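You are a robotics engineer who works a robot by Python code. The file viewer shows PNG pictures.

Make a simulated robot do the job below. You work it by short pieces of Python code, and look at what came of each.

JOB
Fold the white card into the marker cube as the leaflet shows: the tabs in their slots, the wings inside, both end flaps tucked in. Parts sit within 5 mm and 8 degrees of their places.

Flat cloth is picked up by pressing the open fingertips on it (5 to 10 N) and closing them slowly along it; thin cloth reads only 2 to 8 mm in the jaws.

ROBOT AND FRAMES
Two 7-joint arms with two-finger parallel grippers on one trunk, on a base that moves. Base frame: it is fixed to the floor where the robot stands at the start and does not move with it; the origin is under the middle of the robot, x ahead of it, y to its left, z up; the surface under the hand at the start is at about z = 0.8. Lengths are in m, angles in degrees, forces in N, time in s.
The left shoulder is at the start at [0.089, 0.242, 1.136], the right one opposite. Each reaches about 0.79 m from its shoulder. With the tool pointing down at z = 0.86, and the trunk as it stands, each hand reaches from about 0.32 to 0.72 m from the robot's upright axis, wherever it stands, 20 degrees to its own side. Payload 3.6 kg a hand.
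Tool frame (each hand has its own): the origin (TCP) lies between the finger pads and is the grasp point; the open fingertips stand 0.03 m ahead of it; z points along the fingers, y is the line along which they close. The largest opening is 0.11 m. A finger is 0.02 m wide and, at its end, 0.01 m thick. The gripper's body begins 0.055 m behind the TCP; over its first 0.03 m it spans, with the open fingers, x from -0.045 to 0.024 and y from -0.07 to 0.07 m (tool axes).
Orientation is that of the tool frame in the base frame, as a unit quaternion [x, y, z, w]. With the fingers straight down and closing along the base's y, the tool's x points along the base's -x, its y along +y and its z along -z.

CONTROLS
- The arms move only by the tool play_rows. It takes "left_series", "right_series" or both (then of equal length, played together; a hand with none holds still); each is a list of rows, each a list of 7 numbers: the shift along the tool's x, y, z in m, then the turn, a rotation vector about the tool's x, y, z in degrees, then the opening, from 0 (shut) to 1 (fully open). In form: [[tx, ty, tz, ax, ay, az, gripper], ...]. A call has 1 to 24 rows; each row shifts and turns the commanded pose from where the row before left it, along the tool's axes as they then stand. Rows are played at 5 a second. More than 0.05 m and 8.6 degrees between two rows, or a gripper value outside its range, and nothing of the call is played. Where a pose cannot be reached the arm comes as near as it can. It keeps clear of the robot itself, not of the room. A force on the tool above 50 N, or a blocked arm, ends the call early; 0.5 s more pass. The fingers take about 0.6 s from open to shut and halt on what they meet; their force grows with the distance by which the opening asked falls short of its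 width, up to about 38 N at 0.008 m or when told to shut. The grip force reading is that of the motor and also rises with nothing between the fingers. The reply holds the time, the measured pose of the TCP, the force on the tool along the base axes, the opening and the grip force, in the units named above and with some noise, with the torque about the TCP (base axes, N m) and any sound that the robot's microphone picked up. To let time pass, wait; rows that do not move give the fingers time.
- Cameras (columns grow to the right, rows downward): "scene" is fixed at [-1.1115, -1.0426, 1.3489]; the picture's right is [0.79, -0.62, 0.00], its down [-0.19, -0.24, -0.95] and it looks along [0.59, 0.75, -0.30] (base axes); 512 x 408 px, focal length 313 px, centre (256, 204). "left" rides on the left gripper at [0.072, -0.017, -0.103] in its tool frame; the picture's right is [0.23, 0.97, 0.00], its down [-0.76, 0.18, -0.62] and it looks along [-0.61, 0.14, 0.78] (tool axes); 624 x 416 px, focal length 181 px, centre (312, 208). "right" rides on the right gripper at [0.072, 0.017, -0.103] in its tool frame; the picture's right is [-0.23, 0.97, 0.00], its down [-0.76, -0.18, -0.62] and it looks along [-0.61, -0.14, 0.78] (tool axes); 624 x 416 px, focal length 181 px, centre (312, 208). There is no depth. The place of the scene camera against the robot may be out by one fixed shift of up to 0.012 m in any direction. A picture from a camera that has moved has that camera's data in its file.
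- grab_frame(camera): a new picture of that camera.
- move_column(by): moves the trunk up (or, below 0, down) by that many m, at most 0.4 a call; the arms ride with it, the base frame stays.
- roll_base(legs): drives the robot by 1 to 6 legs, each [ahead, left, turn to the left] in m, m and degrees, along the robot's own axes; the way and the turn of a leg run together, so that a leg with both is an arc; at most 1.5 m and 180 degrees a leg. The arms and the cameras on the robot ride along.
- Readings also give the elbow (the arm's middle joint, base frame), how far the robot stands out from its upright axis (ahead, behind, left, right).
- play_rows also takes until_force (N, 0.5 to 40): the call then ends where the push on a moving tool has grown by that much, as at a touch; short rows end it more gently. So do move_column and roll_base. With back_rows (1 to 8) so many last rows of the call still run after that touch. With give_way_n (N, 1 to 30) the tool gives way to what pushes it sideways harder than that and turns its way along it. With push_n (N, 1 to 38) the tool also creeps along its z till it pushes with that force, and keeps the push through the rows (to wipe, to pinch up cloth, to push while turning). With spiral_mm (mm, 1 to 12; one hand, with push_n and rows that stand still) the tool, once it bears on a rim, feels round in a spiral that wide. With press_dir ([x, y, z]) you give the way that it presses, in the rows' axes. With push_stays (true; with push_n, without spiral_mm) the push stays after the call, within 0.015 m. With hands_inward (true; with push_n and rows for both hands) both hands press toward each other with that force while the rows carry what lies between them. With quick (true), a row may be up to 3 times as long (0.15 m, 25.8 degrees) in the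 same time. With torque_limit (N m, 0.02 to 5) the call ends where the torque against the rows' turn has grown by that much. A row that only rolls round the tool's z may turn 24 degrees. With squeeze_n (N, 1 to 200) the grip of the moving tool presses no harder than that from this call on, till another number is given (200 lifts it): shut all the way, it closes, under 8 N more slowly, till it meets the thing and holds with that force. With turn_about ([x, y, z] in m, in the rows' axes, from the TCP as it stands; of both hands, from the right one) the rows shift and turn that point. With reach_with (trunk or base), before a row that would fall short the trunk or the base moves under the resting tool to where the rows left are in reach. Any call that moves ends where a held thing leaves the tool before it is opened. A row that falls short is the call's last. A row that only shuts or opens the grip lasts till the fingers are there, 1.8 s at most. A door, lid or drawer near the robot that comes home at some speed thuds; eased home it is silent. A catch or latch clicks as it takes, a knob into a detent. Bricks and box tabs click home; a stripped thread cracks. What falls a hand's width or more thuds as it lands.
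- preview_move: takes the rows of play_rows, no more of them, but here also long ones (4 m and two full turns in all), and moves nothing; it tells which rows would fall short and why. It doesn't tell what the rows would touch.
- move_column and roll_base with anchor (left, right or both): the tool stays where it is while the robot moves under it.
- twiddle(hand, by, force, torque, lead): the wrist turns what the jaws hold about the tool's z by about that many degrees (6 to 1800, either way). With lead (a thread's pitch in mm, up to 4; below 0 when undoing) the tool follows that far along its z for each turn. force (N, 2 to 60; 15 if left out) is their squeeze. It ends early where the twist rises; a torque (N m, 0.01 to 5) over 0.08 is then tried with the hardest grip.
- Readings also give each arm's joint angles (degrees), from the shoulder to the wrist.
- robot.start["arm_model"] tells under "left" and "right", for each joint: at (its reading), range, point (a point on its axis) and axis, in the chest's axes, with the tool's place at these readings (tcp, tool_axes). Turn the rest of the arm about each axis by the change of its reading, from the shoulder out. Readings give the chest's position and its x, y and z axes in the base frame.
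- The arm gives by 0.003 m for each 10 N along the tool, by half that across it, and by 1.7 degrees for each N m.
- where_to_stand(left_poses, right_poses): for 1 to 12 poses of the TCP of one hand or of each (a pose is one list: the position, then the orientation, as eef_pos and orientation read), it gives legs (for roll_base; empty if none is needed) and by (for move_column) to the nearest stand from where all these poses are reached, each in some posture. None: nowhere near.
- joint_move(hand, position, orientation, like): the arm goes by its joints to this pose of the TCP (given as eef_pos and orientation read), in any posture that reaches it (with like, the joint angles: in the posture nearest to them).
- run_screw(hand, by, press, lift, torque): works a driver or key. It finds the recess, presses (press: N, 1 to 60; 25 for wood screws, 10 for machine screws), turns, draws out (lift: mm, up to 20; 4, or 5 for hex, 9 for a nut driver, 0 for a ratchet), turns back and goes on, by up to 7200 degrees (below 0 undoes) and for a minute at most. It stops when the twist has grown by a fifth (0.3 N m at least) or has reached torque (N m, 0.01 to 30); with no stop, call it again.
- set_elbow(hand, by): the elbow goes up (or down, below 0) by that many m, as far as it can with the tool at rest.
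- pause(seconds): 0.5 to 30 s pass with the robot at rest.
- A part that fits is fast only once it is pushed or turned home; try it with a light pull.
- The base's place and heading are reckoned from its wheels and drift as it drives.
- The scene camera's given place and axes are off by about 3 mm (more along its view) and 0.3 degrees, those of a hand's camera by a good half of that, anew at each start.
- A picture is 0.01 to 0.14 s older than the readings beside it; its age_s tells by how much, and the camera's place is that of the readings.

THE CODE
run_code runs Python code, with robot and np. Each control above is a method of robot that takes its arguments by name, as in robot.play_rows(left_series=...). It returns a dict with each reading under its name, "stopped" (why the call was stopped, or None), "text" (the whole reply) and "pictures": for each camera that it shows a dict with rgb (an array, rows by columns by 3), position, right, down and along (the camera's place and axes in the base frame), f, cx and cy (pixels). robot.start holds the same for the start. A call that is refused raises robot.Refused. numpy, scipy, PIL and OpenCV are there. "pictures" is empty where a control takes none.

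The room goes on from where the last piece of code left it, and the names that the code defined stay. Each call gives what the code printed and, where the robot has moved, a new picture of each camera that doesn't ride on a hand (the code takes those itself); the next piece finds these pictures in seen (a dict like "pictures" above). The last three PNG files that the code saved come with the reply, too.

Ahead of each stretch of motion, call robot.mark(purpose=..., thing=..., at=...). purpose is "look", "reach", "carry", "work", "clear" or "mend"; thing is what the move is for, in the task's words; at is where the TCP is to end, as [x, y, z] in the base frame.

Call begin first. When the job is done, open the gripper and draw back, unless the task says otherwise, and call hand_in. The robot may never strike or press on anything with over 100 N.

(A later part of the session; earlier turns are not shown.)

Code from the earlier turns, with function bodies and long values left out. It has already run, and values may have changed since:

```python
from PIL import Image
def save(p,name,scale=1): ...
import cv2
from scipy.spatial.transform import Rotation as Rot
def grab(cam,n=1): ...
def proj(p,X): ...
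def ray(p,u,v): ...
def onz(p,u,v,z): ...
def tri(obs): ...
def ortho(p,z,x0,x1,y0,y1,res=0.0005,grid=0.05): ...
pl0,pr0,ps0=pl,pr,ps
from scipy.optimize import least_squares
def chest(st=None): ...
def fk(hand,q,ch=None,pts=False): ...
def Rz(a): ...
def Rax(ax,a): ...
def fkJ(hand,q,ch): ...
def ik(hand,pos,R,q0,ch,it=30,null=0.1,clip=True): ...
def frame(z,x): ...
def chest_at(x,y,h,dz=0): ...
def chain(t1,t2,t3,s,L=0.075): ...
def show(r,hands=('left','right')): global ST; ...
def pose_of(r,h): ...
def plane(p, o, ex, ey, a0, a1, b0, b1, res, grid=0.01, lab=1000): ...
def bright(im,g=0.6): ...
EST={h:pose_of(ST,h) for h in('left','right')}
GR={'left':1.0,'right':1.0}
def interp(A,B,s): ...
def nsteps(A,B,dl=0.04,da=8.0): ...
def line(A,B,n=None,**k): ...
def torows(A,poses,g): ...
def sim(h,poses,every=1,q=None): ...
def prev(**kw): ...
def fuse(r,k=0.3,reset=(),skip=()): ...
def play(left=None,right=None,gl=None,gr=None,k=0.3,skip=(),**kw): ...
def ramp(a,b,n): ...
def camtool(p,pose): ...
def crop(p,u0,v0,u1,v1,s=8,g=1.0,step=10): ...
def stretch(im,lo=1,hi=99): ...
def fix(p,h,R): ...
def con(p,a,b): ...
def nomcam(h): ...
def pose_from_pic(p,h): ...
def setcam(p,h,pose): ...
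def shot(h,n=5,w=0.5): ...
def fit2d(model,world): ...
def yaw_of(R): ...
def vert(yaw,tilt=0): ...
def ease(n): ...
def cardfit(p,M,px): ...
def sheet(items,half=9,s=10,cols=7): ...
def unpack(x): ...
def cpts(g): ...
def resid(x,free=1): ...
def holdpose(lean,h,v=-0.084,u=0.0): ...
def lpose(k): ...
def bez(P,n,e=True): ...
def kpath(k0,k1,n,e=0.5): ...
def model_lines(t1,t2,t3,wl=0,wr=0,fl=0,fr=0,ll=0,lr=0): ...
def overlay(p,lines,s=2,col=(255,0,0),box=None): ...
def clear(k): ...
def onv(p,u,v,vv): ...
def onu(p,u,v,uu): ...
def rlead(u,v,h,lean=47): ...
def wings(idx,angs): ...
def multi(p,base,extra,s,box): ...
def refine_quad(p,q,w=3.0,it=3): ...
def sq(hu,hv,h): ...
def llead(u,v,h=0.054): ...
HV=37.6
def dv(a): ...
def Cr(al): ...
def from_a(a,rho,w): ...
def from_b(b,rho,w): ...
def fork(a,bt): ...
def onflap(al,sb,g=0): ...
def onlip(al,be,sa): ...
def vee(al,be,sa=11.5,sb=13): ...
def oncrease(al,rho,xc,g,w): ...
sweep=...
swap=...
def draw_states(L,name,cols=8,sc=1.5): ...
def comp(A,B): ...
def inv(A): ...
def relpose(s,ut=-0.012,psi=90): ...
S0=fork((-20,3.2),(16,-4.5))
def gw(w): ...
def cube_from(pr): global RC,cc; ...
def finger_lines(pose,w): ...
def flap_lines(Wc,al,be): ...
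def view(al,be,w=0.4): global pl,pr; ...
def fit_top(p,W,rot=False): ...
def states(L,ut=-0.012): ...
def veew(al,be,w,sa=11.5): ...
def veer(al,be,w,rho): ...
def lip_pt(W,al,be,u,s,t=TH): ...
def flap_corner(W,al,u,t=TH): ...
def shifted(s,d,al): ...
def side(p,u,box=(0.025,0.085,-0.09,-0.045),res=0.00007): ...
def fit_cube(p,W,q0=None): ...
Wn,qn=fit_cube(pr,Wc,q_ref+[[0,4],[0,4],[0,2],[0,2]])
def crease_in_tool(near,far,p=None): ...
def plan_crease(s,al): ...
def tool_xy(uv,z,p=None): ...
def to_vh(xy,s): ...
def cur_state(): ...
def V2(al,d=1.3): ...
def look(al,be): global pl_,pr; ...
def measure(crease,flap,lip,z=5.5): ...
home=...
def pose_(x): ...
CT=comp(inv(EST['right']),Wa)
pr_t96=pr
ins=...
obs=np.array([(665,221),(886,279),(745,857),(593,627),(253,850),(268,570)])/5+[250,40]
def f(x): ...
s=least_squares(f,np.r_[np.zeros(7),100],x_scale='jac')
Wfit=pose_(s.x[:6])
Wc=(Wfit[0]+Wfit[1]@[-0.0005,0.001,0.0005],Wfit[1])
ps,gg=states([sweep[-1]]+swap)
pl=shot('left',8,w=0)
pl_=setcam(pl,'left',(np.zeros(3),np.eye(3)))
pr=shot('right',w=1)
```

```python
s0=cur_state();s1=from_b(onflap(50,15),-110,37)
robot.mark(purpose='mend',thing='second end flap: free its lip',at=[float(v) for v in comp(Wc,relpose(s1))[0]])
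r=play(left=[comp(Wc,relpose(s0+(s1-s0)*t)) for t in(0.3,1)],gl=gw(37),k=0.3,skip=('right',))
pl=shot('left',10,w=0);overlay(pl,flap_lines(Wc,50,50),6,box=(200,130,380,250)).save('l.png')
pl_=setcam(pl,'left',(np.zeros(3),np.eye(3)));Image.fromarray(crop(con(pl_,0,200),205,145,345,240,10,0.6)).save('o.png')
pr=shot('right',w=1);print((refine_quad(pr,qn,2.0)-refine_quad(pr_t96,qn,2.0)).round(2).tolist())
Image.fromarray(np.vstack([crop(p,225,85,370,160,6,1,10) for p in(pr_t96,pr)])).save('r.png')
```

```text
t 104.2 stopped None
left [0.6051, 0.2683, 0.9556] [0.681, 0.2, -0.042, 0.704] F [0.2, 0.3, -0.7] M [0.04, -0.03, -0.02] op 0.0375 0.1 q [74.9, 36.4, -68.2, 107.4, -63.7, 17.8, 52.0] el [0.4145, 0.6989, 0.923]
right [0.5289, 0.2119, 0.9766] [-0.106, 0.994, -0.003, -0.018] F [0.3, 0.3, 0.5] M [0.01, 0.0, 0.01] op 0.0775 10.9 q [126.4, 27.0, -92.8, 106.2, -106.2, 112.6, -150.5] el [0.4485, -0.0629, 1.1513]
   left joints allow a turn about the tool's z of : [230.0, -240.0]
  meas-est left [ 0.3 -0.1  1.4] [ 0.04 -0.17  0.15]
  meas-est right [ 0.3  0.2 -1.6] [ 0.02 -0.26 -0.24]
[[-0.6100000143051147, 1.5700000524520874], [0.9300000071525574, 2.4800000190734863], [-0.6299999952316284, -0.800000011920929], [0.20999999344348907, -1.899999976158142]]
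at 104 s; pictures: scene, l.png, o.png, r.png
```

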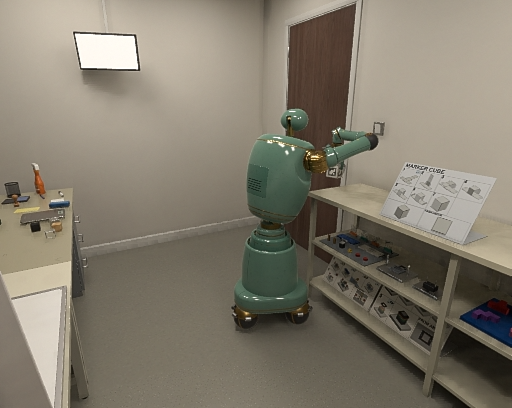

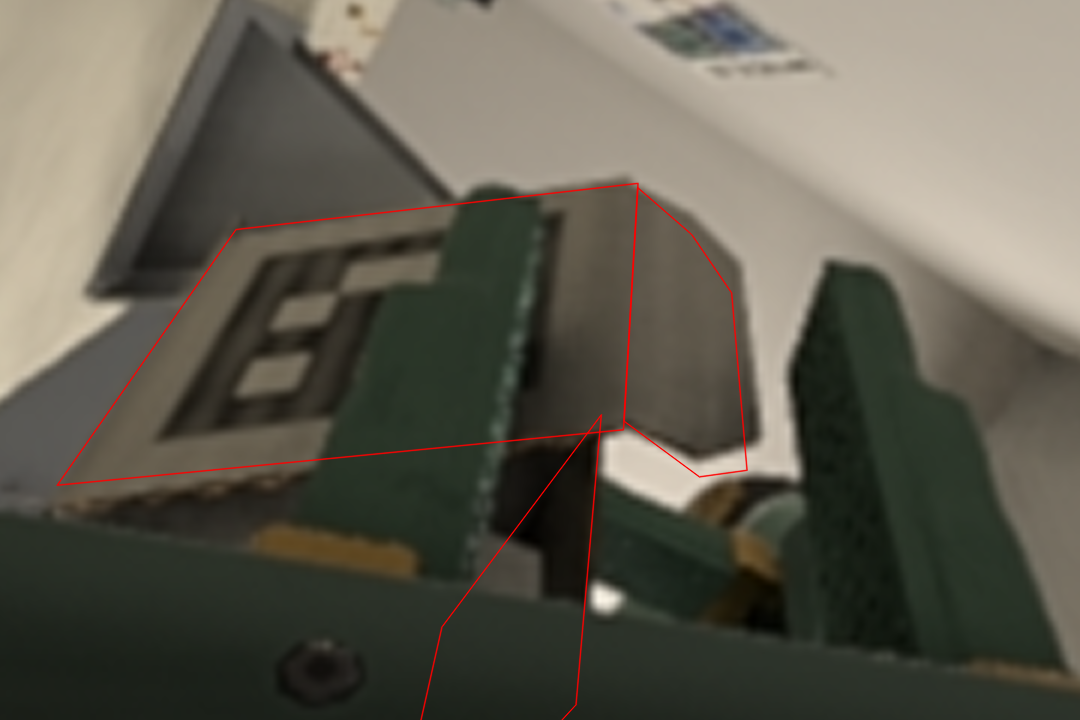

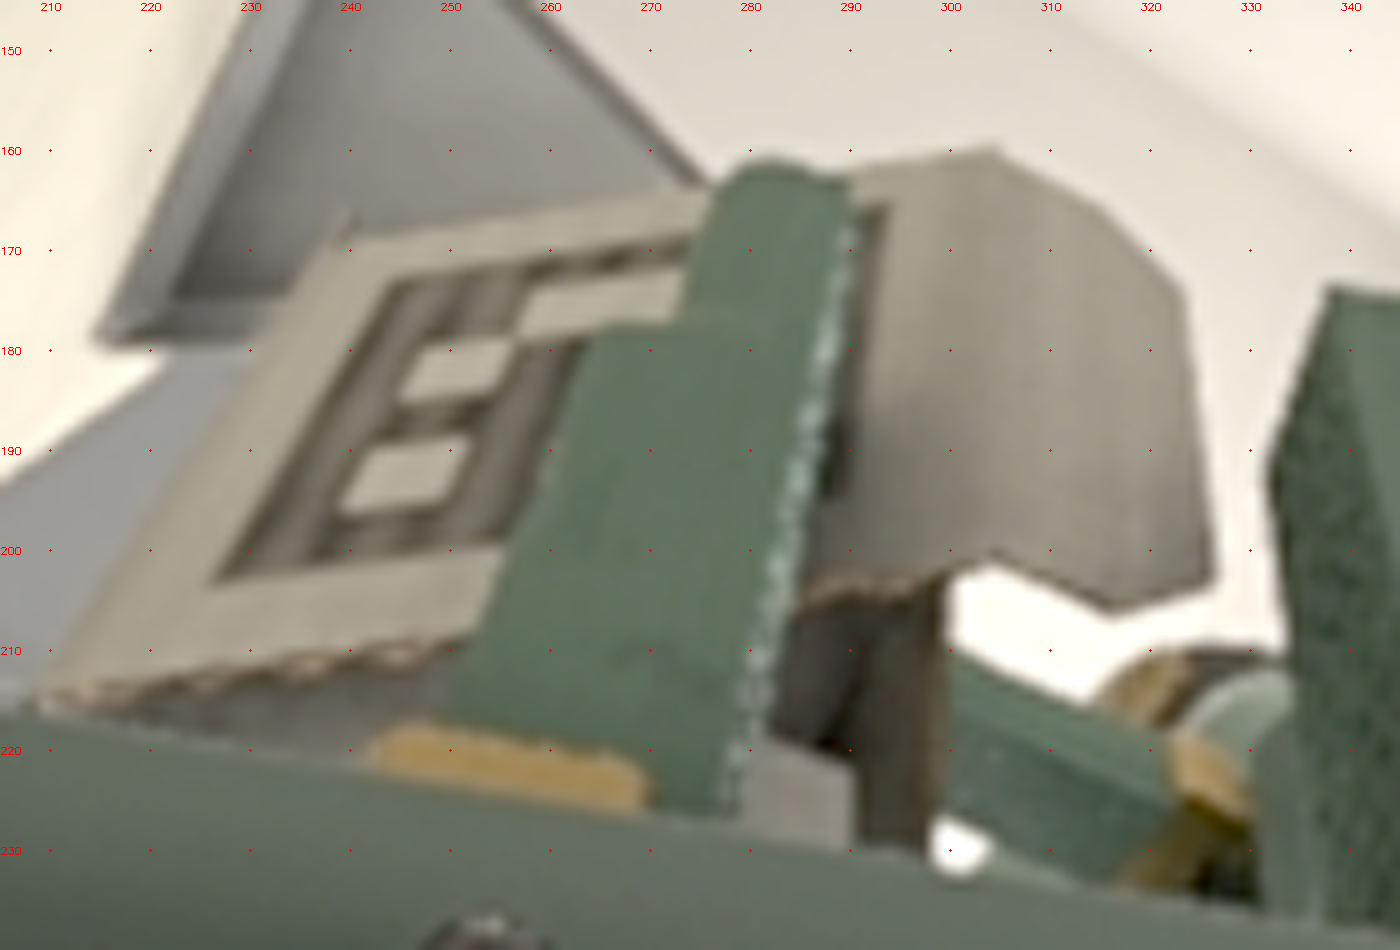

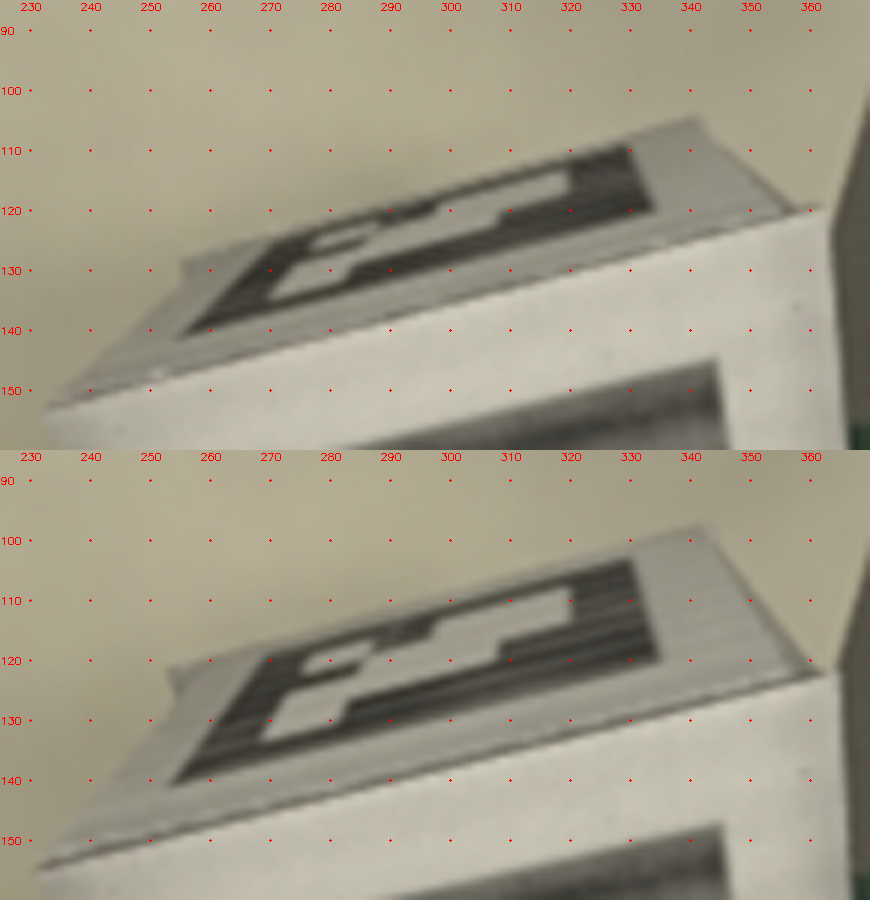

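```python
pl_a=pl
r=play(right=[EST['right']],gr=0.0,k=0.0,squeeze_n=20)
pr=shot('right',w=1);pl=shot('left',10,w=0)
W0=comp(pr['pose'],CT);q=refine_quad(pr,qn,w=2.5)
def f(x):
    P=pose_(x);pts=np.vstack([sq(0.0267,0.0267,0.0765),[[-0.0448,0.0377,0],[0.0375,0.0377,0]]])
    return np.r_[((proj(pr,P[0]+pts@P[1].T)-np.vstack([q,[[252.7,121],[343.3,96.8]]]))/0.4).ravel(),x[3]/0.3,x[4:]/0.01]
s=least_squares(f,np.zeros(6));print('right',s.x[:3]*1000,np.degrees(s.x[3:]),s.cost)
x=s.x.copy();x[3]+=np.radians(0.96);x[4]=0;Wa=pose_(x);CT=comp(inv(pr['pose']),Wa);pr_ref=pr
Wr=comp(Wa,(np.zeros(3),Rz(180)));print('tilt vs Wc',np.degrees(Rot.from_matrix(Wc[1].T@Wr[1]).as_rotvec()))
W0=(Wc[0],Wr[1])
obs=np.array([(209.5,215.5),(238.3,169),(303,201),(304.3,159.7),(323.3,174.5),(326.6,203.2)])
def f(x):
    P=pose_(x[:6]);h=np.r_[HV,0]+0.8*dv(x[6]-90)
    pts=[P[0]+P[1]@np.r_[u,h]/1000 for u in(-36.3,36.3)]+[flap_corner(P,x[6],-36.3,0.7),flap_corner(P,x[6],36.3,1.5),lip_pt(P,x[6],x[7],25,22.5,1.5),lip_pt(P,x[6],x[7],-25,22.5,0.7)]
    e=proj(pl_a,[P[0]+P[1]@[u,0.0377,0.0765] for u in(0.03,0.0)])
    return np.r_[((proj(pl_a,pts)-obs)/0.5).ravel(),(e[:,0]-(299.9-(e[:,1]-203)*0.045))/0.5,x[3]/0.012,x[4:6]/0.008,x[0]/0.0015]
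s=least_squares(f,np.r_[np.zeros(6),50,40],x_scale='jac');print(s.x[:3]*1000,np.degrees(s.x[3:6]),s.x[6:],s.cost,s.fun[:14].round(1))
Wfit=pose_(s.x[:6]);print('hinge shift',Wc[1].T@(Wfit[0]+Wfit[1]@[0,0.0376,0]-Wc[0])*1000-[0,37.6,0]);ab=s.x[6:]
overlay(pl,flap_lines(Wfit,*ab),6,box=(200,130,380,250)).save('l.png')
```

```text
t 104.8 stopped None
left [0.605, 0.2684, 0.9555] [0.681, 0.2, -0.042, 0.703] F [-0.5, 0.4, 0.0] M [0.03, -0.02, 0.02] op 0.0375 0.7 q [74.9, 36.5, -68.3, 107.4, -63.7, 17.8, 52.0] el [0.416, 0.6974, 0.9251]
right [0.528, 0.2125, 0.9778] [-0.11, 0.994, -0.004, -0.019] F [-0.1, -0.4, 0.2] M [0.0, -0.03, 0.02] op 0.0771 18.3 q [126.4, 27.0, -92.8, 106.4, -106.2, 112.5, -150.8] el [0.4489, -0.0612, 1.1513]
   left_mean force : [0.56, 0.16, -0.51]
   right_mean force : [-0.58, -0.33, 0.37]
   right joints allow a turn about the tool's z of : [350.0, -20.0]
  meas-est left [0.1 0.1 0.9] [ 0.1 -0.1  0.1]
  meas-est right [-0.6  0.8 -0.4] [-0.09 -0.16  0.22]
right [-0.0881  0.4165  0.0597] [ 3.662  -0.2721 -0.3385] 3.3283227999220752
tilt vs Wc [-4.4585 -0.5846  0.0899]
[ 1.1932 -5.0675  2.8742] [ 1.0323  1.3559 -0.137 ] [50.9264 40.0047] 20.187535955122403 [-0.3 -2.7 -0.5  3.  -1.8  0.3 -0.5 -1.1  0.8 -0.6  0.8  1.7  1.3  0.8]
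hinge shift [-0.5938 -3.5185  0.932 ]
at 105 s; pictures: scene, l.png
```

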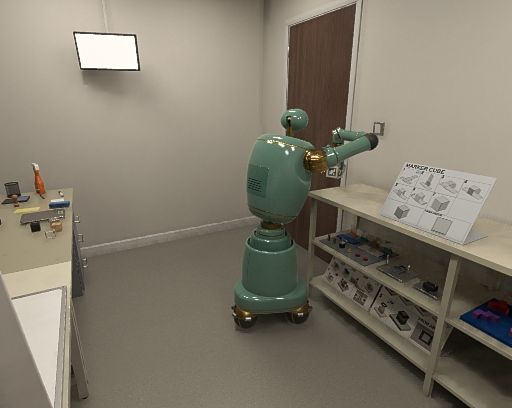

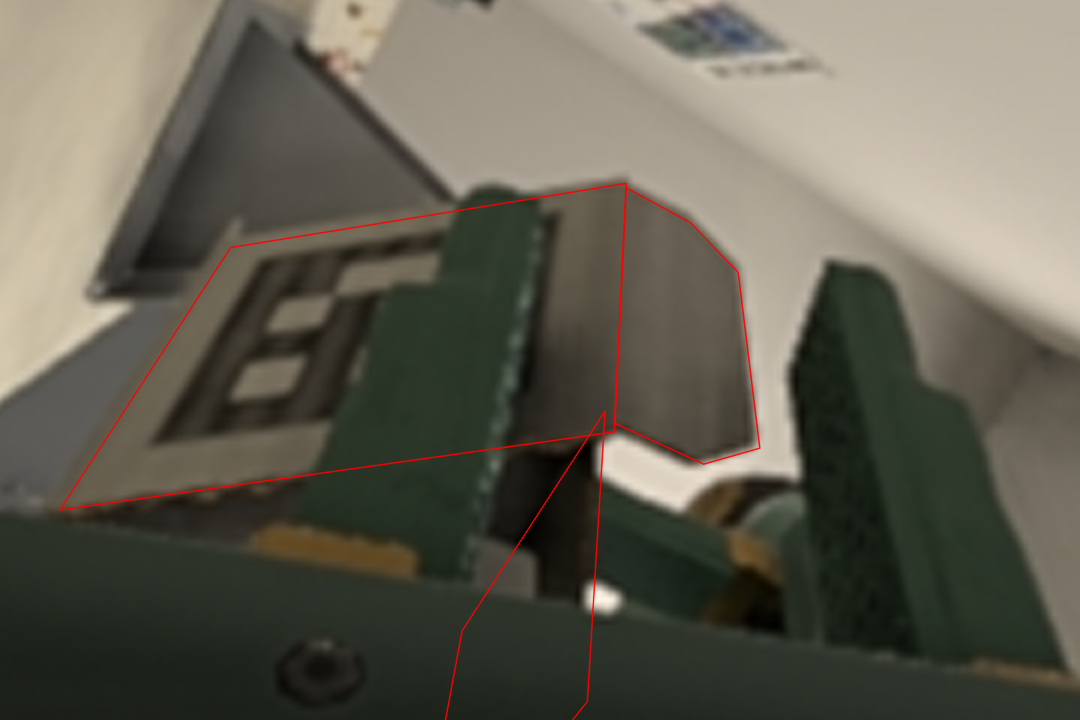

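```python
Wc=(Wfit[0]+Wfit[1]@[0,0,-0.0006],Wfit[1]@Rax([0,1,0],-0.7))
keysB=[(53,36,34,18.5,0),(56,52,30.6,17.5,0.3),(58.5,68,27.2,15.5,0.6),(61,81,23.8,13,0.9),(63,92,20.5,10.5,1.2),(65.5,100,17.2,8.5,1.5),(68.5,106,17.2,7.5,1.7)]
SS=[shifted(veew(al,be,w,sa),d,al) for al,be,w,sa,d in keysB];s0=cur_state();print(s0.round(1),[s.round(1).tolist() for s in SS])
L=[];gg=[];prev_=s0
for s in SS:
    L+=[(prev_+s)/2,s];gg+=[gw(prev_[3]),gw(s[3])];prev_=s
gg[0]=GR['left']
ps=[comp(Wc,relpose(s)) for s in L]
robot.mark(purpose='work',thing='second end flap: tuck its lip in',at=[float(v) for v in comp(Wc,relpose(V2(80)))[0]])
r=play(left=ps,gl=gg,k=0.0,skip=('right',),until_force=5)
pl_=setcam(grab('left',12),'left',(np.zeros(3),np.eye(3)));Image.fromarray(crop(con(pl_,0,200),260,145,345,240,10,0.6)).save('o.png')
pr=shot('right',w=1);print((refine_quad(pr,qn,2.5)-refine_quad(pr_ref,qn,2.5)).round(2).tolist())
```

```text
[  91.9   60.9 -106.5   37.5] [[87.7, 57.6, -107.8, 34.0], [82.7, 61.2, -96.0, 30.6], [78.1, 62.1, -87.2, 27.2], [74.7, 61.8, -82.7, 23.8], [72.8, 61.3, -81.0, 20.5], [71.0, 62.3, -78.4, 17.2], [67.9, 62.0, -79.5, 17.2]]
t 108.2 stopped None
left [0.5816, 0.2633, 0.959] [0.71, 0.035, 0.125, 0.692] F [1.6, 0.5, 2.1] M [-0.01, 0.01, 0.03] op 0.0167 1.3 q [76.5, 38.2, -71.4, 113.0, -75.2, 12.8, 40.0] el [0.4125, 0.7089, 0.9327]
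right [0.5278, 0.2124, 0.9777] [-0.108, 0.994, -0.006, -0.024] F [-0.7, -0.1, -2.2] M [-0.11, 0.19, 0.07] op 0.0771 18.7 q [126.5, 26.8, -93.1, 105.9, -105.9, 113.0, -151.0] el [0.4533, -0.0643, 1.1531]
   left joints allow a turn about the tool's z of : [210.0, -270.0]
  meas-est left [ 0.2 -0.2  1.8] [ 0.24 -0.22  0.33]
  meas-est right [-0.8  0.7 -0.5] [-0.39  0.38 -0.01]
[[-0.0, 0.009999999776482582], [0.03999999910593033, 0.029999999329447746], [-0.05000000074505806, 0.009999999776482582], [0.019999999552965164, -0.019999999552965164]]
at 108 s; pictures: scene, o.png
```

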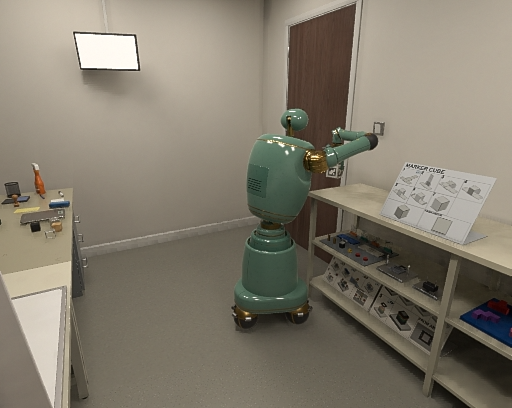

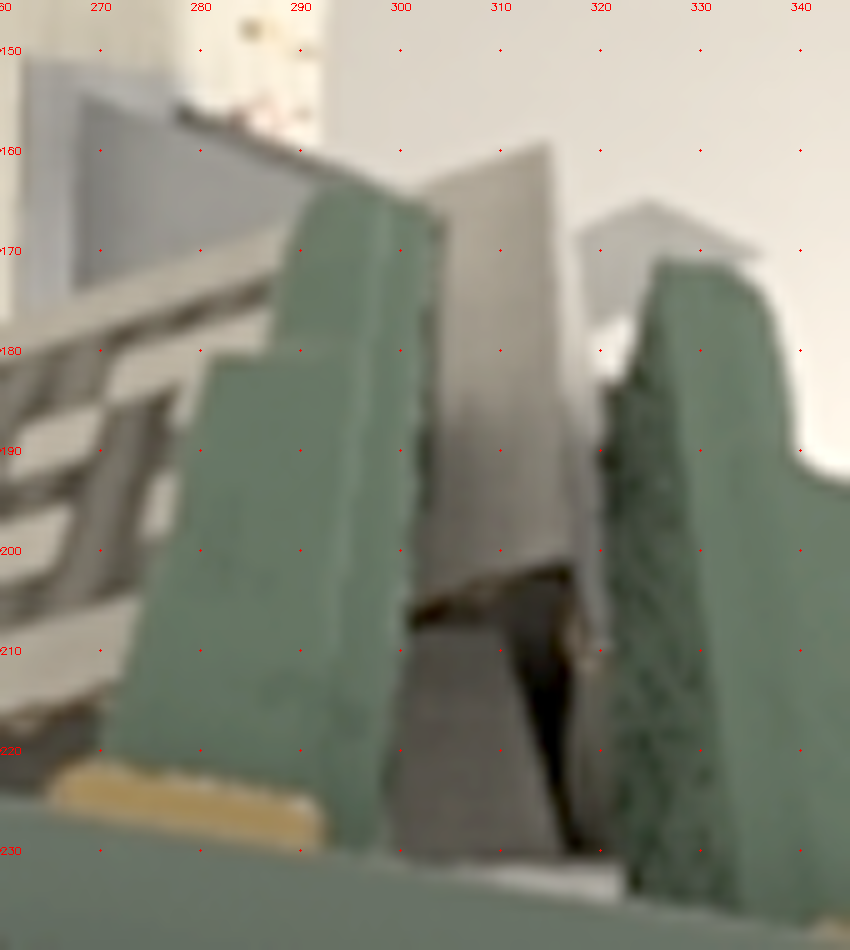

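```python
measure((316.5,201.8),(301,206.5),((316.9,203),(318.7,211)))
s=cur_state()
for n,uv,z in(('wing root top',(316.5,230),4.5),('wing tip top',(310,207.5),27),('top far corner',(320.8,183.5),79.5),('lip tip near',(321,210),17),('lip tip far',(319.5,183),67)):
    v=to_vh(tool_xy(uv,z),s);print(n,v.round(1),'r',np.hypot(v[0]-HV,v[1]).round(1))
```

```text
crease [62.8 66. ] radius 70.6 flap dir 66.6 by pos 69.6 lip dir 166.2 tip [41.2 71.3] tip r - crease r 0.7 gap b 1.8 sa 6.7
wing root top [34.5 67.7] r 67.7
wing tip top [40.3 61.9] r 61.9
top far corner [34.6 74.1] r 74.2
lip tip near [45.9 71. ] r 71.5
lip tip far [42.6 71.6] r 71.8
at 108 s; pictures: none, as the robot has not moved
```

```python
r=play(left=[comp(Wc,relpose(V2(al,d))) for al,d in((69.5,2.5),(71.5,2.6),(73.8,2.6),(76,2.5),(78.3,2.3),(80.6,1.9))],k=0.0,skip=('right',),until_force=4.5)
pl_=setcam(grab('left',12),'left',(np.zeros(3),np.eye(3)));Image.fromarray(crop(con(pl_,0,200),260,145,345,240,10,0.6)).save('o.png')
pr=shot('right',w=1);print((refine_quad(pr,qn,2.5)-refine_quad(pr_ref,qn,2.5)).round(2).tolist())
```

```text
t 109.9 stopped None
left [0.5678, 0.2606, 0.9632] [0.707, -0.041, 0.198, 0.677] F [0.8, -1.2, 2.1] M [-0.01, 0.03, 0.04] op 0.0166 1.1 q [78.8, 39.3, -74.4, 115.9, -81.4, 9.4, 37.2] el [0.4154, 0.7149, 0.9405]
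right [0.5279, 0.2129, 0.9778] [-0.109, 0.994, -0.006, -0.022] F [-2.2, 0.7, -2.4] M [-0.12, 0.09, 0.07] op 0.0771 18.5 q [126.4, 26.8, -93.0, 106.0, -106.0, 112.9, -151.0] el [0.449, -0.0595, 1.1537]
   left joints allow a turn about the tool's z of : [210.0, -290.0]
  meas-est left [-0.6  0.1  0.5] [-0.12 -0.41  0.25]
  meas-est right [-0.7  1.2 -0.4] [-0.36  0.16  0.11]
[[0.009999999776482582, 0.03999999910593033], [0.07999999821186066, 0.03999999910593033], [-0.05999999865889549, -0.10999999940395355], [0.05999999865889549, 0.05000000074505806]]
at 110 s; pictures: scene, o.png
```

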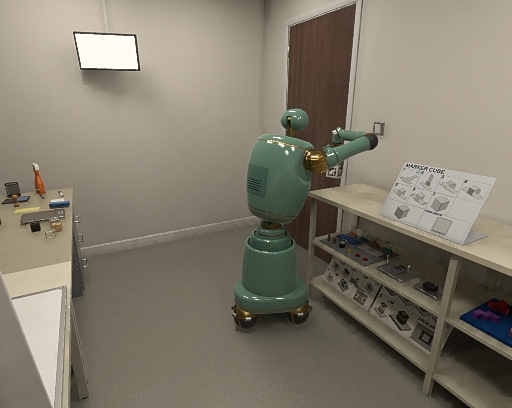

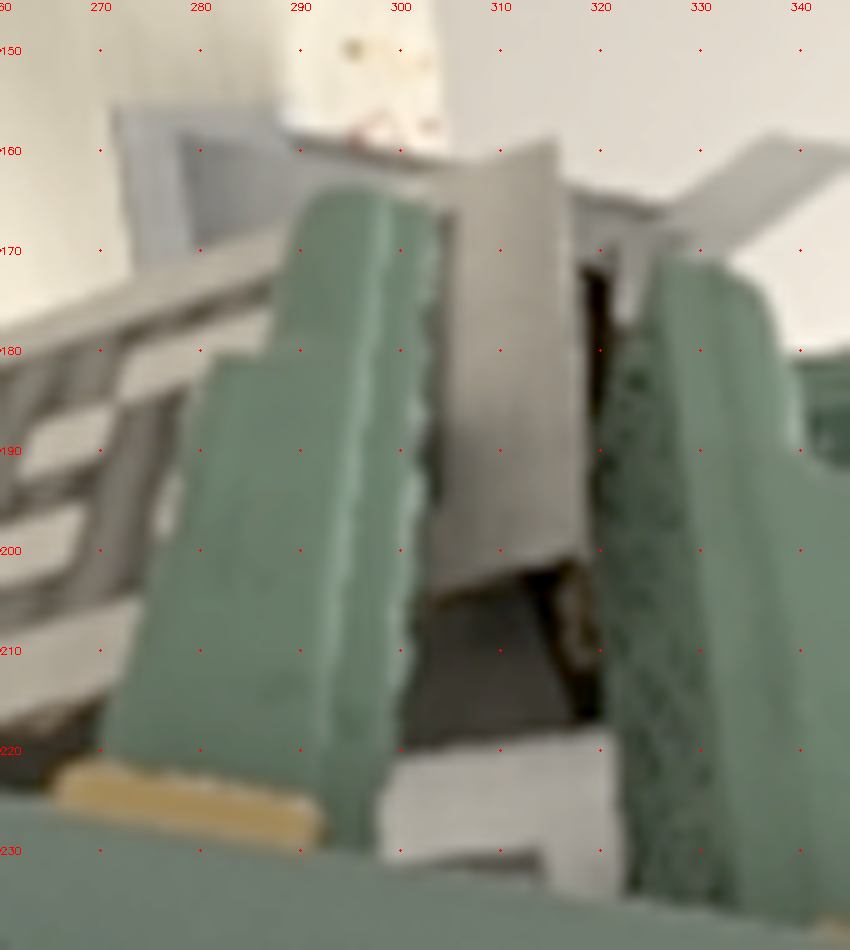

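```python
home=[(from_b(onflap(al,sb),rho,16.7),al,90) for al,sb,rho in((81.4,14,-70),(82.2,10,-73),(84,8.7,-75),(86,8.7,-75),(87.8,8.7,-75),(89.3,8.7,-75),(90.5,8.7,-75),(91.5,8.7,-75),(92.4,8.7,-75),(93.2,8.7,-75),(93.9,8.7,-75))]
ps,gg=states(home)
robot.mark(purpose='work',thing='second end flap: push it home',at=[float(v) for v in ps[-1][0]])
r=play(left=ps,k=0.0,skip=('right',),until_force=4)
pl_=setcam(grab('left',12),'left',(np.zeros(3),np.eye(3)));Image.fromarray(crop(con(pl_,0,200),230,145,345,240,10,0.6)).save('o.png')
pr=shot('right',w=1);print((refine_quad(pr,qn,2.5)-refine_quad(pr_ref,qn,2.5)).round(2).tolist());save(pr,'r.png',2)
```

```text
t 112.6 stopped stopped in row 11 (left hand): the force on the tool changed by as much as was asked; the commanded pose now lies on the row's line, as far along as the tool got
left [0.5583, 0.2591, 0.9711] [0.71, 0.006, 0.151, 0.688] F [0.8, 0.0, -0.4] M [-0.02, 0.0, 0.0] op 0.0164 0.0 q [94.1, 40.9, -91.5, 118.2, -84.6, -4.4, 62.0] el [0.4333, 0.7192, 1.0013]
right [0.5286, 0.2118, 0.978] [-0.108, 0.994, -0.003, -0.022] F [0.1, 0.6, -0.6] M [0.01, -0.02, 0.03] op 0.0771 18.3 q [126.4, 26.9, -92.9, 106.2, -105.9, 112.8, -150.8] el [0.4474, -0.0627, 1.1498]
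   left joints allow a turn about the tool's z of : [260.0, -360.0]
   stopped in row 11 (left hand) : the force on the tool changed by as much as was asked; the commanded pose now lies on the row's line, as far along as the tool got
  meas-est left [ 1.1  1.1 -0.5] [ 0.09 -0.27  0.13]
  meas-est right [ 0.   0.1 -0.2] [-0.02  0.19 -0.02]
[[-0.03999999910593033, 0.009999999776482582], [-0.0, 0.07000000029802322], [-0.009999999776482582, -0.07000000029802322], [0.07000000029802322, -0.009999999776482582]]
at 113 s; pictures: scene, o.png, r.png
```

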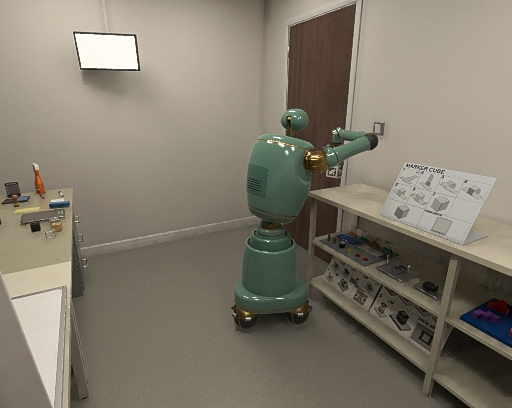

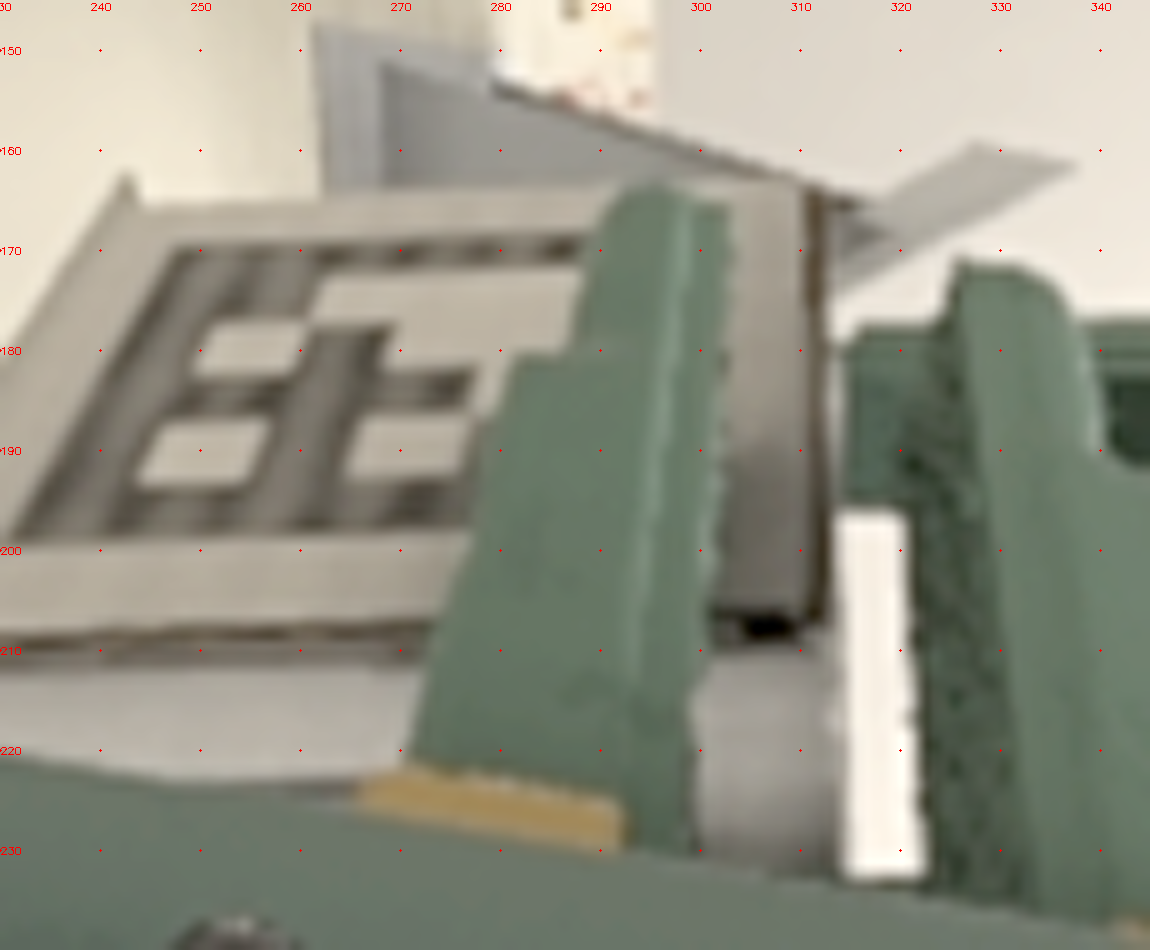

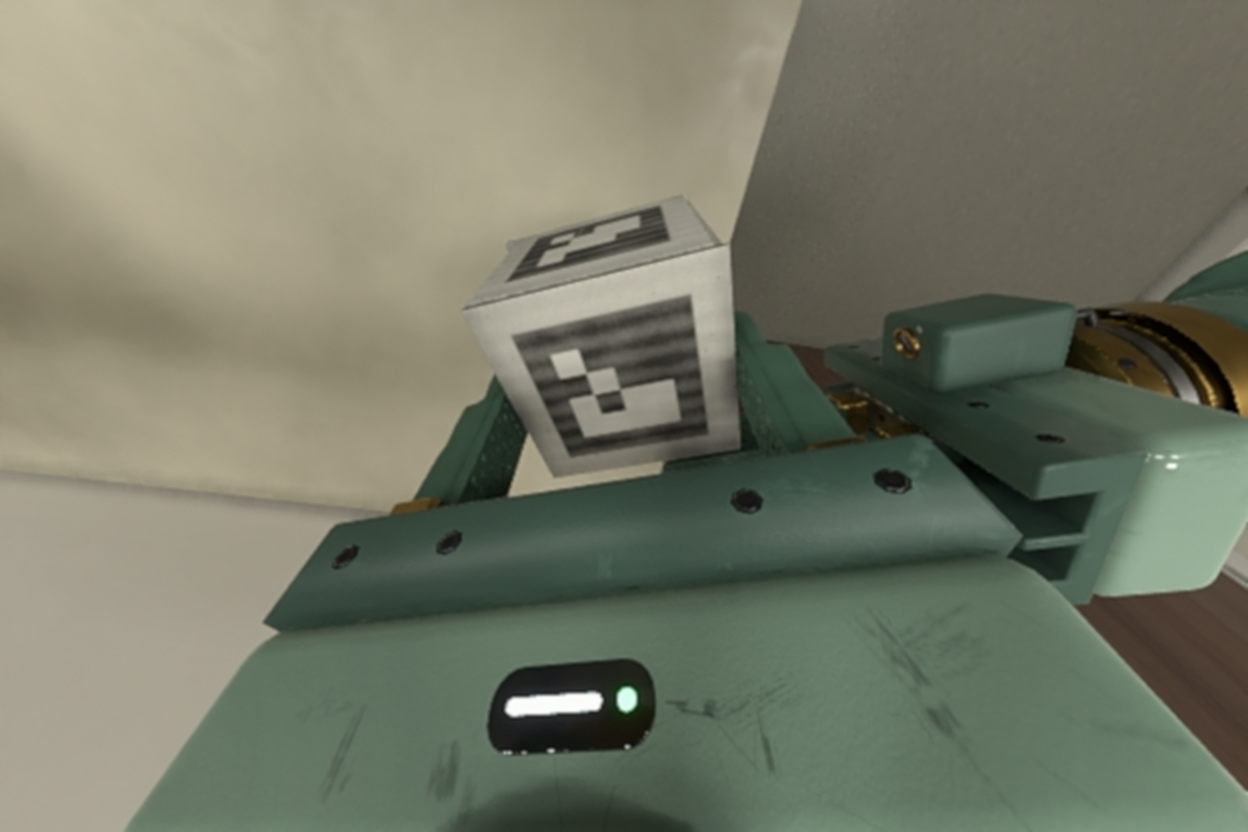

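```python
s=cur_state()
ps=[comp(Wc,relpose(s+[d,e,f,0],u)) for d,e,f,u in((4,0,0,-0.013),(12,1,2,-0.02),(22,3,7,-0.04),(31,5,14,-0.068),(38,7,22,-0.096),(42,9,30,-0.118),(44,10,36,-0.128))]
robot.mark(purpose='clear',thing='second end flap',at=[float(v) for v in ps[-1][0]])
r=play(left=ps,gl=[GR['left']]*3+[0.4,0.7,1,1],k=0.3)
pl=shot('left',10);Image.fromarray(crop(pl,250,110,430,250,7,0.8,20)).save('l.png');pl_f1=pl
WF=(np.array([0.552,-0.044,0.81]),Rz(-10.4));TF=comp(WF,inv(CT));TF=(np.r_[TF[0][:2],0.887],TF[1]);print(TF,CT)
N=16;psr=[]
for s_ in 0.25*ease(N)+0.75*ramp(0,1,N):
    P=interp(EST['right'],TF,s_);sx=1-(1-s_)**1.5;sz=s_**1.4
    psr.append((EST['right'][0]+(TF[0]-EST['right'][0])*[sx,sx,sz],P[1]))
rows=np.array(torows(EST['right'],psr,0));print(np.linalg.norm(rows[:,:3],axis=1).max(),np.linalg.norm(rows[:,3:6],axis=1).max())
prev(right=psr);sim('right',psr,5)
```

```text
t 114.5 stopped None
left [0.5781, 0.3812, 0.9785] [0.677, -0.213, 0.355, 0.608] F [0.6, -0.4, -0.2] M [0.01, -0.02, -0.01] op 0.1096 0.0 q [57.0, 50.3, -42.5, 117.1, -65.1, 36.6, -21.8] el [0.3392, 0.769, 0.9092]
right [0.5284, 0.2118, 0.9782] [-0.108, 0.994, -0.003, -0.022] F [-0.4, -0.9, 0.4] M [-0.03, -0.03, 0.0] op 0.0771 18.7 q [126.3, 26.9, -92.9, 106.2, -105.9, 112.7, -150.8] el [0.4474, -0.0627, 1.1498]
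   left joints allow a turn about the tool's z of : [150.0, -300.0]
  meas-est left [ 1.7  0.1 -0.9] [-0.01  0.15  0.09]
  meas-est right [-0.2  0.1 -0. ] [-0.02  0.19 -0.02]
(array([ 0.5511, -0.0481,  0.887 ]), array([[ 0.1851,  0.9827, -0.0079],
       [ 0.9819, -0.1853, -0.0385],
       [-0.0393, -0.0007, -0.9992]])) (array([0.0073, 0.0002, 0.0774]), array([[ 0.0048,  0.9992, -0.0393],
       [ 1.    , -0.0048, -0.0007],
       [-0.0009, -0.0393, -0.9992]]))
0.022684723734440755 7.9418798210892145
every row is in reach
0 [ 127.   30.  -94.  108. -106.  113. -147.] 0.0 el [ 0.44 -0.08  1.15] wr [0.54 0.19 1.17]
5 [ 127.   48.  -98.  113. -111.  113. -125.] 0.0 el [ 0.39 -0.16  1.13] wr [0.54 0.09 1.15]
10 [ 124.   61. -101.  113. -118.  113.  -99.] 0.0 el [ 0.34 -0.21  1.1 ] wr [ 0.55 -0.    1.11]
15 [ 118.   66. -100.  111. -122.  110.  -71.] 0.0 el [ 0.32 -0.22  1.08] wr [ 0.55 -0.04  1.08]
at 114 s; pictures: scene, l.png
```

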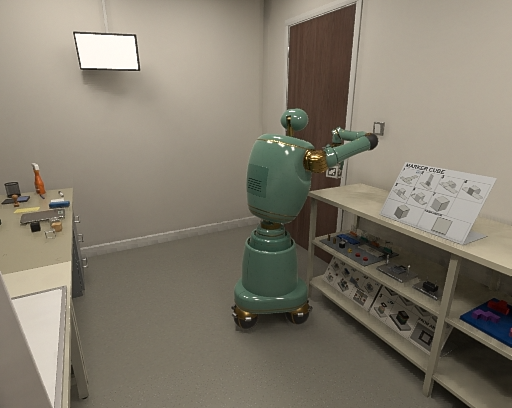

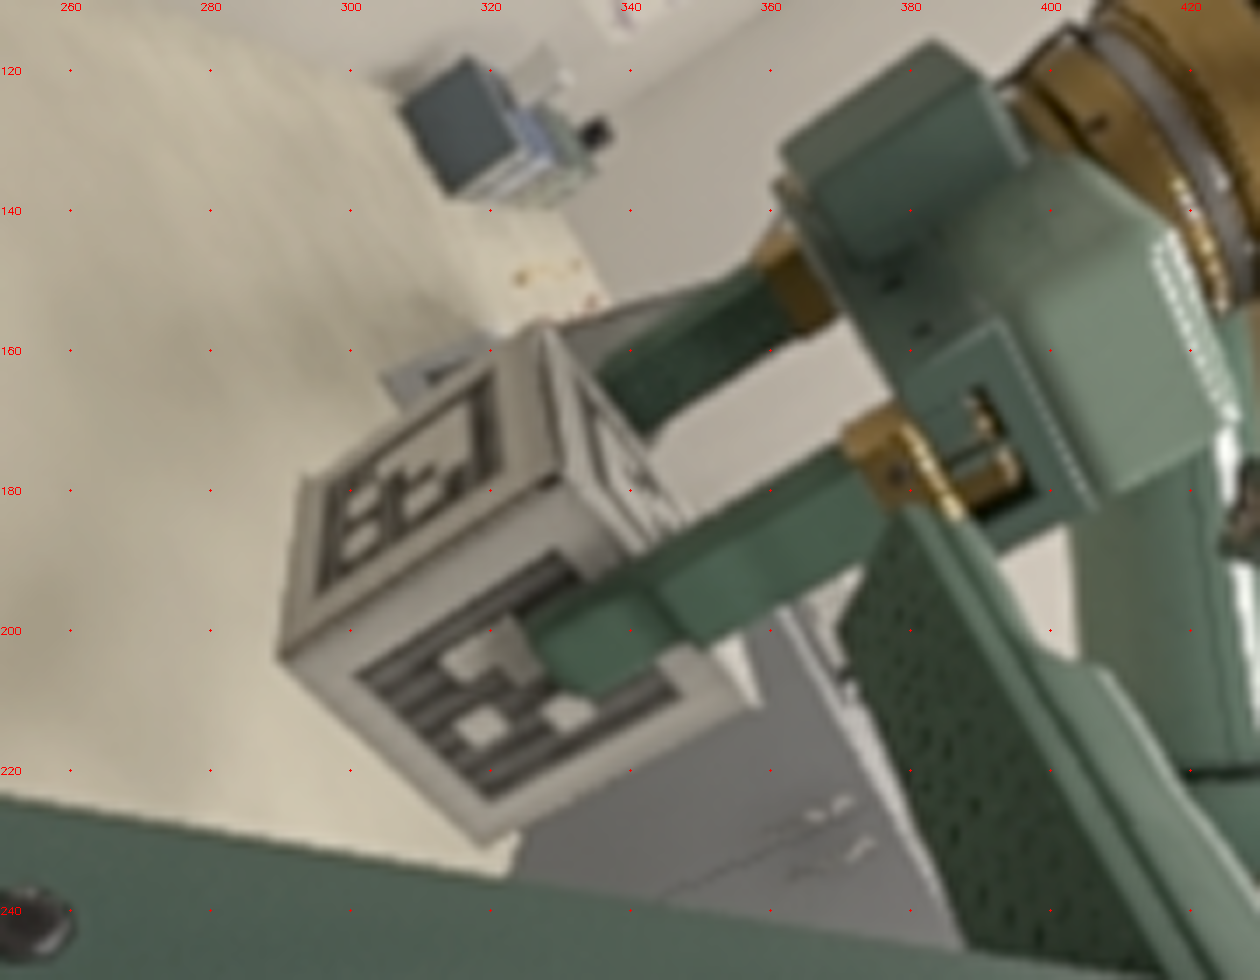

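```python
robot.mark(purpose='carry',thing='marker cube',at=[float(TF[0][0]),float(TF[0][1]),0.88])
r=play(right=psr,gr=0.0,k=0.5)
A=EST['right']
r=play(right=line(A,(A[0]-[0,0,0.012],A[1]),10),gr=0.0,until_force=2.5)
pr=shot('right');pl=shot('left',10);Image.fromarray(crop(pr,200,60,420,260,4,1,20)).save('r.png')
uv=proj(pl,[0.552,-0.044,0.84]).astype(int);Image.fromarray(crop(pl,uv[0]-45,uv[1]-40,uv[0]+45,uv[1]+40,10,0.8,20)).save('l.png')
```

```text
t 118.1 stopped None
left [0.5782, 0.3809, 0.9787] [0.677, -0.212, 0.355, 0.608] F [0.4, 0.6, -0.4] M [0.01, -0.01, 0.0] op 0.1096 0.0 q [57.0, 50.3, -42.5, 117.1, -65.1, 36.5, -21.7] el [0.3392, 0.769, 0.9092]
right [0.5482, -0.049, 0.8867] [0.769, 0.639, -0.017, 0.014] F [0.9, -0.4, -0.1] M [0.0, 0.01, 0.04] op 0.0771 18.2 q [115.2, 66.5, -96.6, 111.5, -124.6, 112.5, -71.9] el [0.3269, -0.2208, 1.0739]
   right joints allow a turn about the tool's z of : [270.0, -100.0]
  meas-est left [ 1.3 -0.3 -0.4] [-0.05  0.18  0.14]
  meas-est right [-2.9 -0.9 -0.3] [-0.27  0.02  0.13]
t 120.0 stopped stopped in row 7 (right hand): the force on the tool changed by as much as was asked; the commanded pose now lies on the row's line, as far along as the tool got
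left [0.5781, 0.3808, 0.9787] [0.677, -0.212, 0.355, 0.608] F [-0.2, 0.6, -0.4] M [0.0, 0.01, 0.01] op 0.1096 0.0 q [57.0, 50.3, -42.5, 117.1, -65.1, 36.5, -21.7] el [0.3392, 0.769, 0.9092]
right [0.5513, -0.0497, 0.8814] [0.768, 0.641, -0.017, 0.014] F [0.3, -0.8, -1.1] M [0.01, -0.02, 0.0] op 0.0771 18.0 q [114.5, 66.5, -96.7, 111.4, -124.7, 111.7, -71.8] el [0.3225, -0.2192, 1.0715]
   right joints allow a turn about the tool's z of : [270.0, -100.0]
   stopped in row 7 (right hand) : the force on the tool changed by as much as was asked; the commanded pose now lies on the row's line, as far along as the tool got
  meas-est left [ 0.6 -0.2 -0.2] [-0.02  0.09  0.07]
  meas-est right [ 1.6 -1.1  6.5] [-0.13  0.02  0.31]
at 120 s; pictures: scene, r.png, l.png
```

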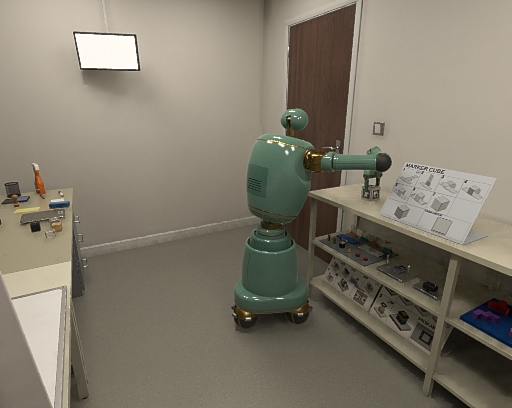

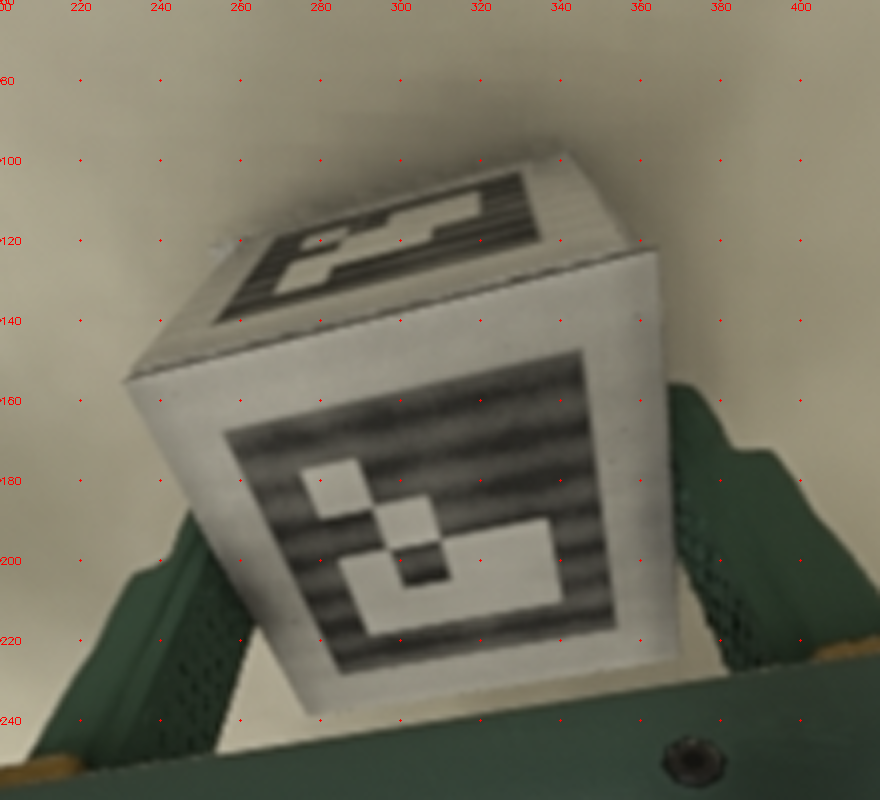

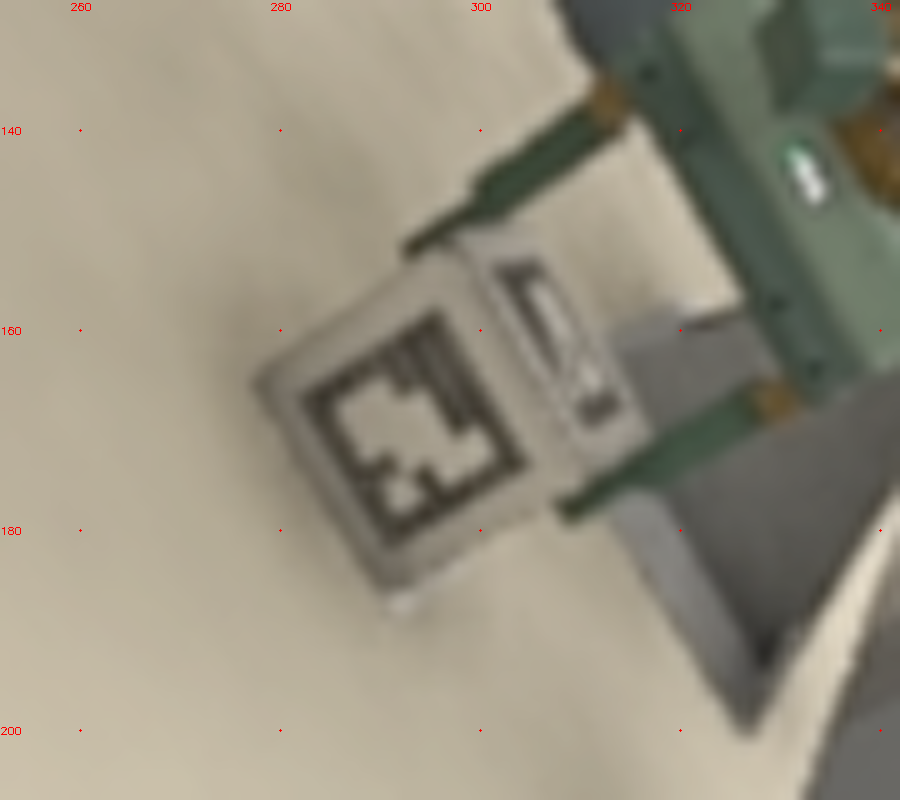

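```python
A=EST['right'];B=(np.array([0.485,-0.085,0.965]),Rz(-20)@frame([0,0,-1],[-1,0,0]))
ps=[A,A,(A[0]+[0,0,0.008],A[1]),(A[0]+[0,0,0.025],A[1]),(A[0]+[0,0,0.043],A[1])]
P=bez([ps[-1][0],ps[-1][0]+[0,0,0.04],B[0]],9,e=False)
ps+=[(p,interp(A,B,s_)[1]) for p,s_ in zip(P,ramp(0,1,9))]
t=robot.preview_move(right_series=torows(A,ps,1))['text'];print(t)
if t.startswith('every'):
    robot.mark(purpose='clear',thing='marker cube',at=[float(v) for v in B[0]])
    r=play(right=ps,gr=[0.8,0.95]+[1.0]*12)
    pr=shot('right',10);pl=shot('left',10)
    uv=proj(pr,[0.552,-0.044,0.84]).astype(int);Image.fromarray(crop(pr,uv[0]-60,uv[1]-55,uv[0]+60,uv[1]+55,9,0.8,10)).save('r.png')
    uv=proj(pl,[0.552,-0.044,0.84]).astype(int);Image.fromarray(crop(pl,uv[0]-45,uv[1]-40,uv[0]+45,uv[1]+40,10,0.8,10)).save('l.png')
```

```text
every row is in reach
Traceback (most recent call last):
  File "code78", line 8, in <module>
    r=play(right=ps,gr=[0.8,0.95]+[1.0]*12)
  File "code10", line 15, in play
    r=robot.play_rows(**args,**kw);LOG.append({k_:v for k_,v in r.items() if k_!='pictures'})
Refused: row 6 steps farther than a row can; nothing moved
at 120 s; pictures: scene
```

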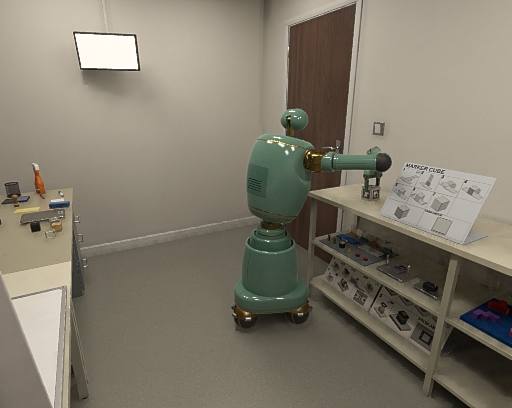

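```python
ps=ps[:5]
P=bez([ps[-1][0],ps[-1][0]+[0,0,0.04],B[0]],10,e=False)
ps+=[(p,interp(A,B,s_)[1]) for p,s_ in zip(P,ramp(0,1,10))]
robot.mark(purpose='clear',thing='marker cube',at=[float(v) for v in B[0]])
r=play(right=ps,gr=[0.8,0.95]+[1.0]*13)
pr=shot('right',10);pl=shot('left',10)
uv=proj(pr,[0.552,-0.044,0.84]).astype(int);Image.fromarray(crop(pr,uv[0]-60,uv[1]-55,uv[0]+60,uv[1]+55,9,0.8,10)).save('r.png')
uv=proj(pl,[0.552,-0.044,0.84]).astype(int);Image.fromarray(crop(pl,uv[0]-45,uv[1]-40,uv[0]+45,uv[1]+40,10,0.8,10)).save('l.png')
psn=grab('scene',8);Image.fromarray(np.hstack([crop(psn,350,175,400,225,12,1,10),cv2.resize(cv2.absdiff(psn['rgb'],ps0['rgb'])[140:260,375:505],(650,600))])).save('s.png')
```

```text
t 123.9 stopped None
left [0.5782, 0.3808, 0.9786] [0.677, -0.212, 0.355, 0.608] F [-0.6, -0.4, -0.6] M [-0.01, 0.0, -0.01] op 0.1096 0.0 q [57.0, 50.2, -42.5, 117.1, -65.1, 36.5, -21.7] el [0.3392, 0.769, 0.9092]
right [0.483, -0.0829, 0.9649] [0.172, 0.985, 0.0, -0.001] F [-0.3, 0.0, 0.7] M [-0.04, 0.03, 0.01] op 0.1096 0.0 q [135.4, 79.3, -101.9, 120.2, -122.0, 126.9, -163.9] el [0.252, -0.2477, 1.0938]
   right joints allow a turn about the tool's z of : [340.0, -10.0]
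  meas-est left [ 0.5 -0.2 -0.2] [-0.02  0.06  0.05]
  meas-est right [-2.   2.1 -0.1] [0.02 0.11 0.19]
at 124 s; pictures: scene, r.png, l.png, s.png
```

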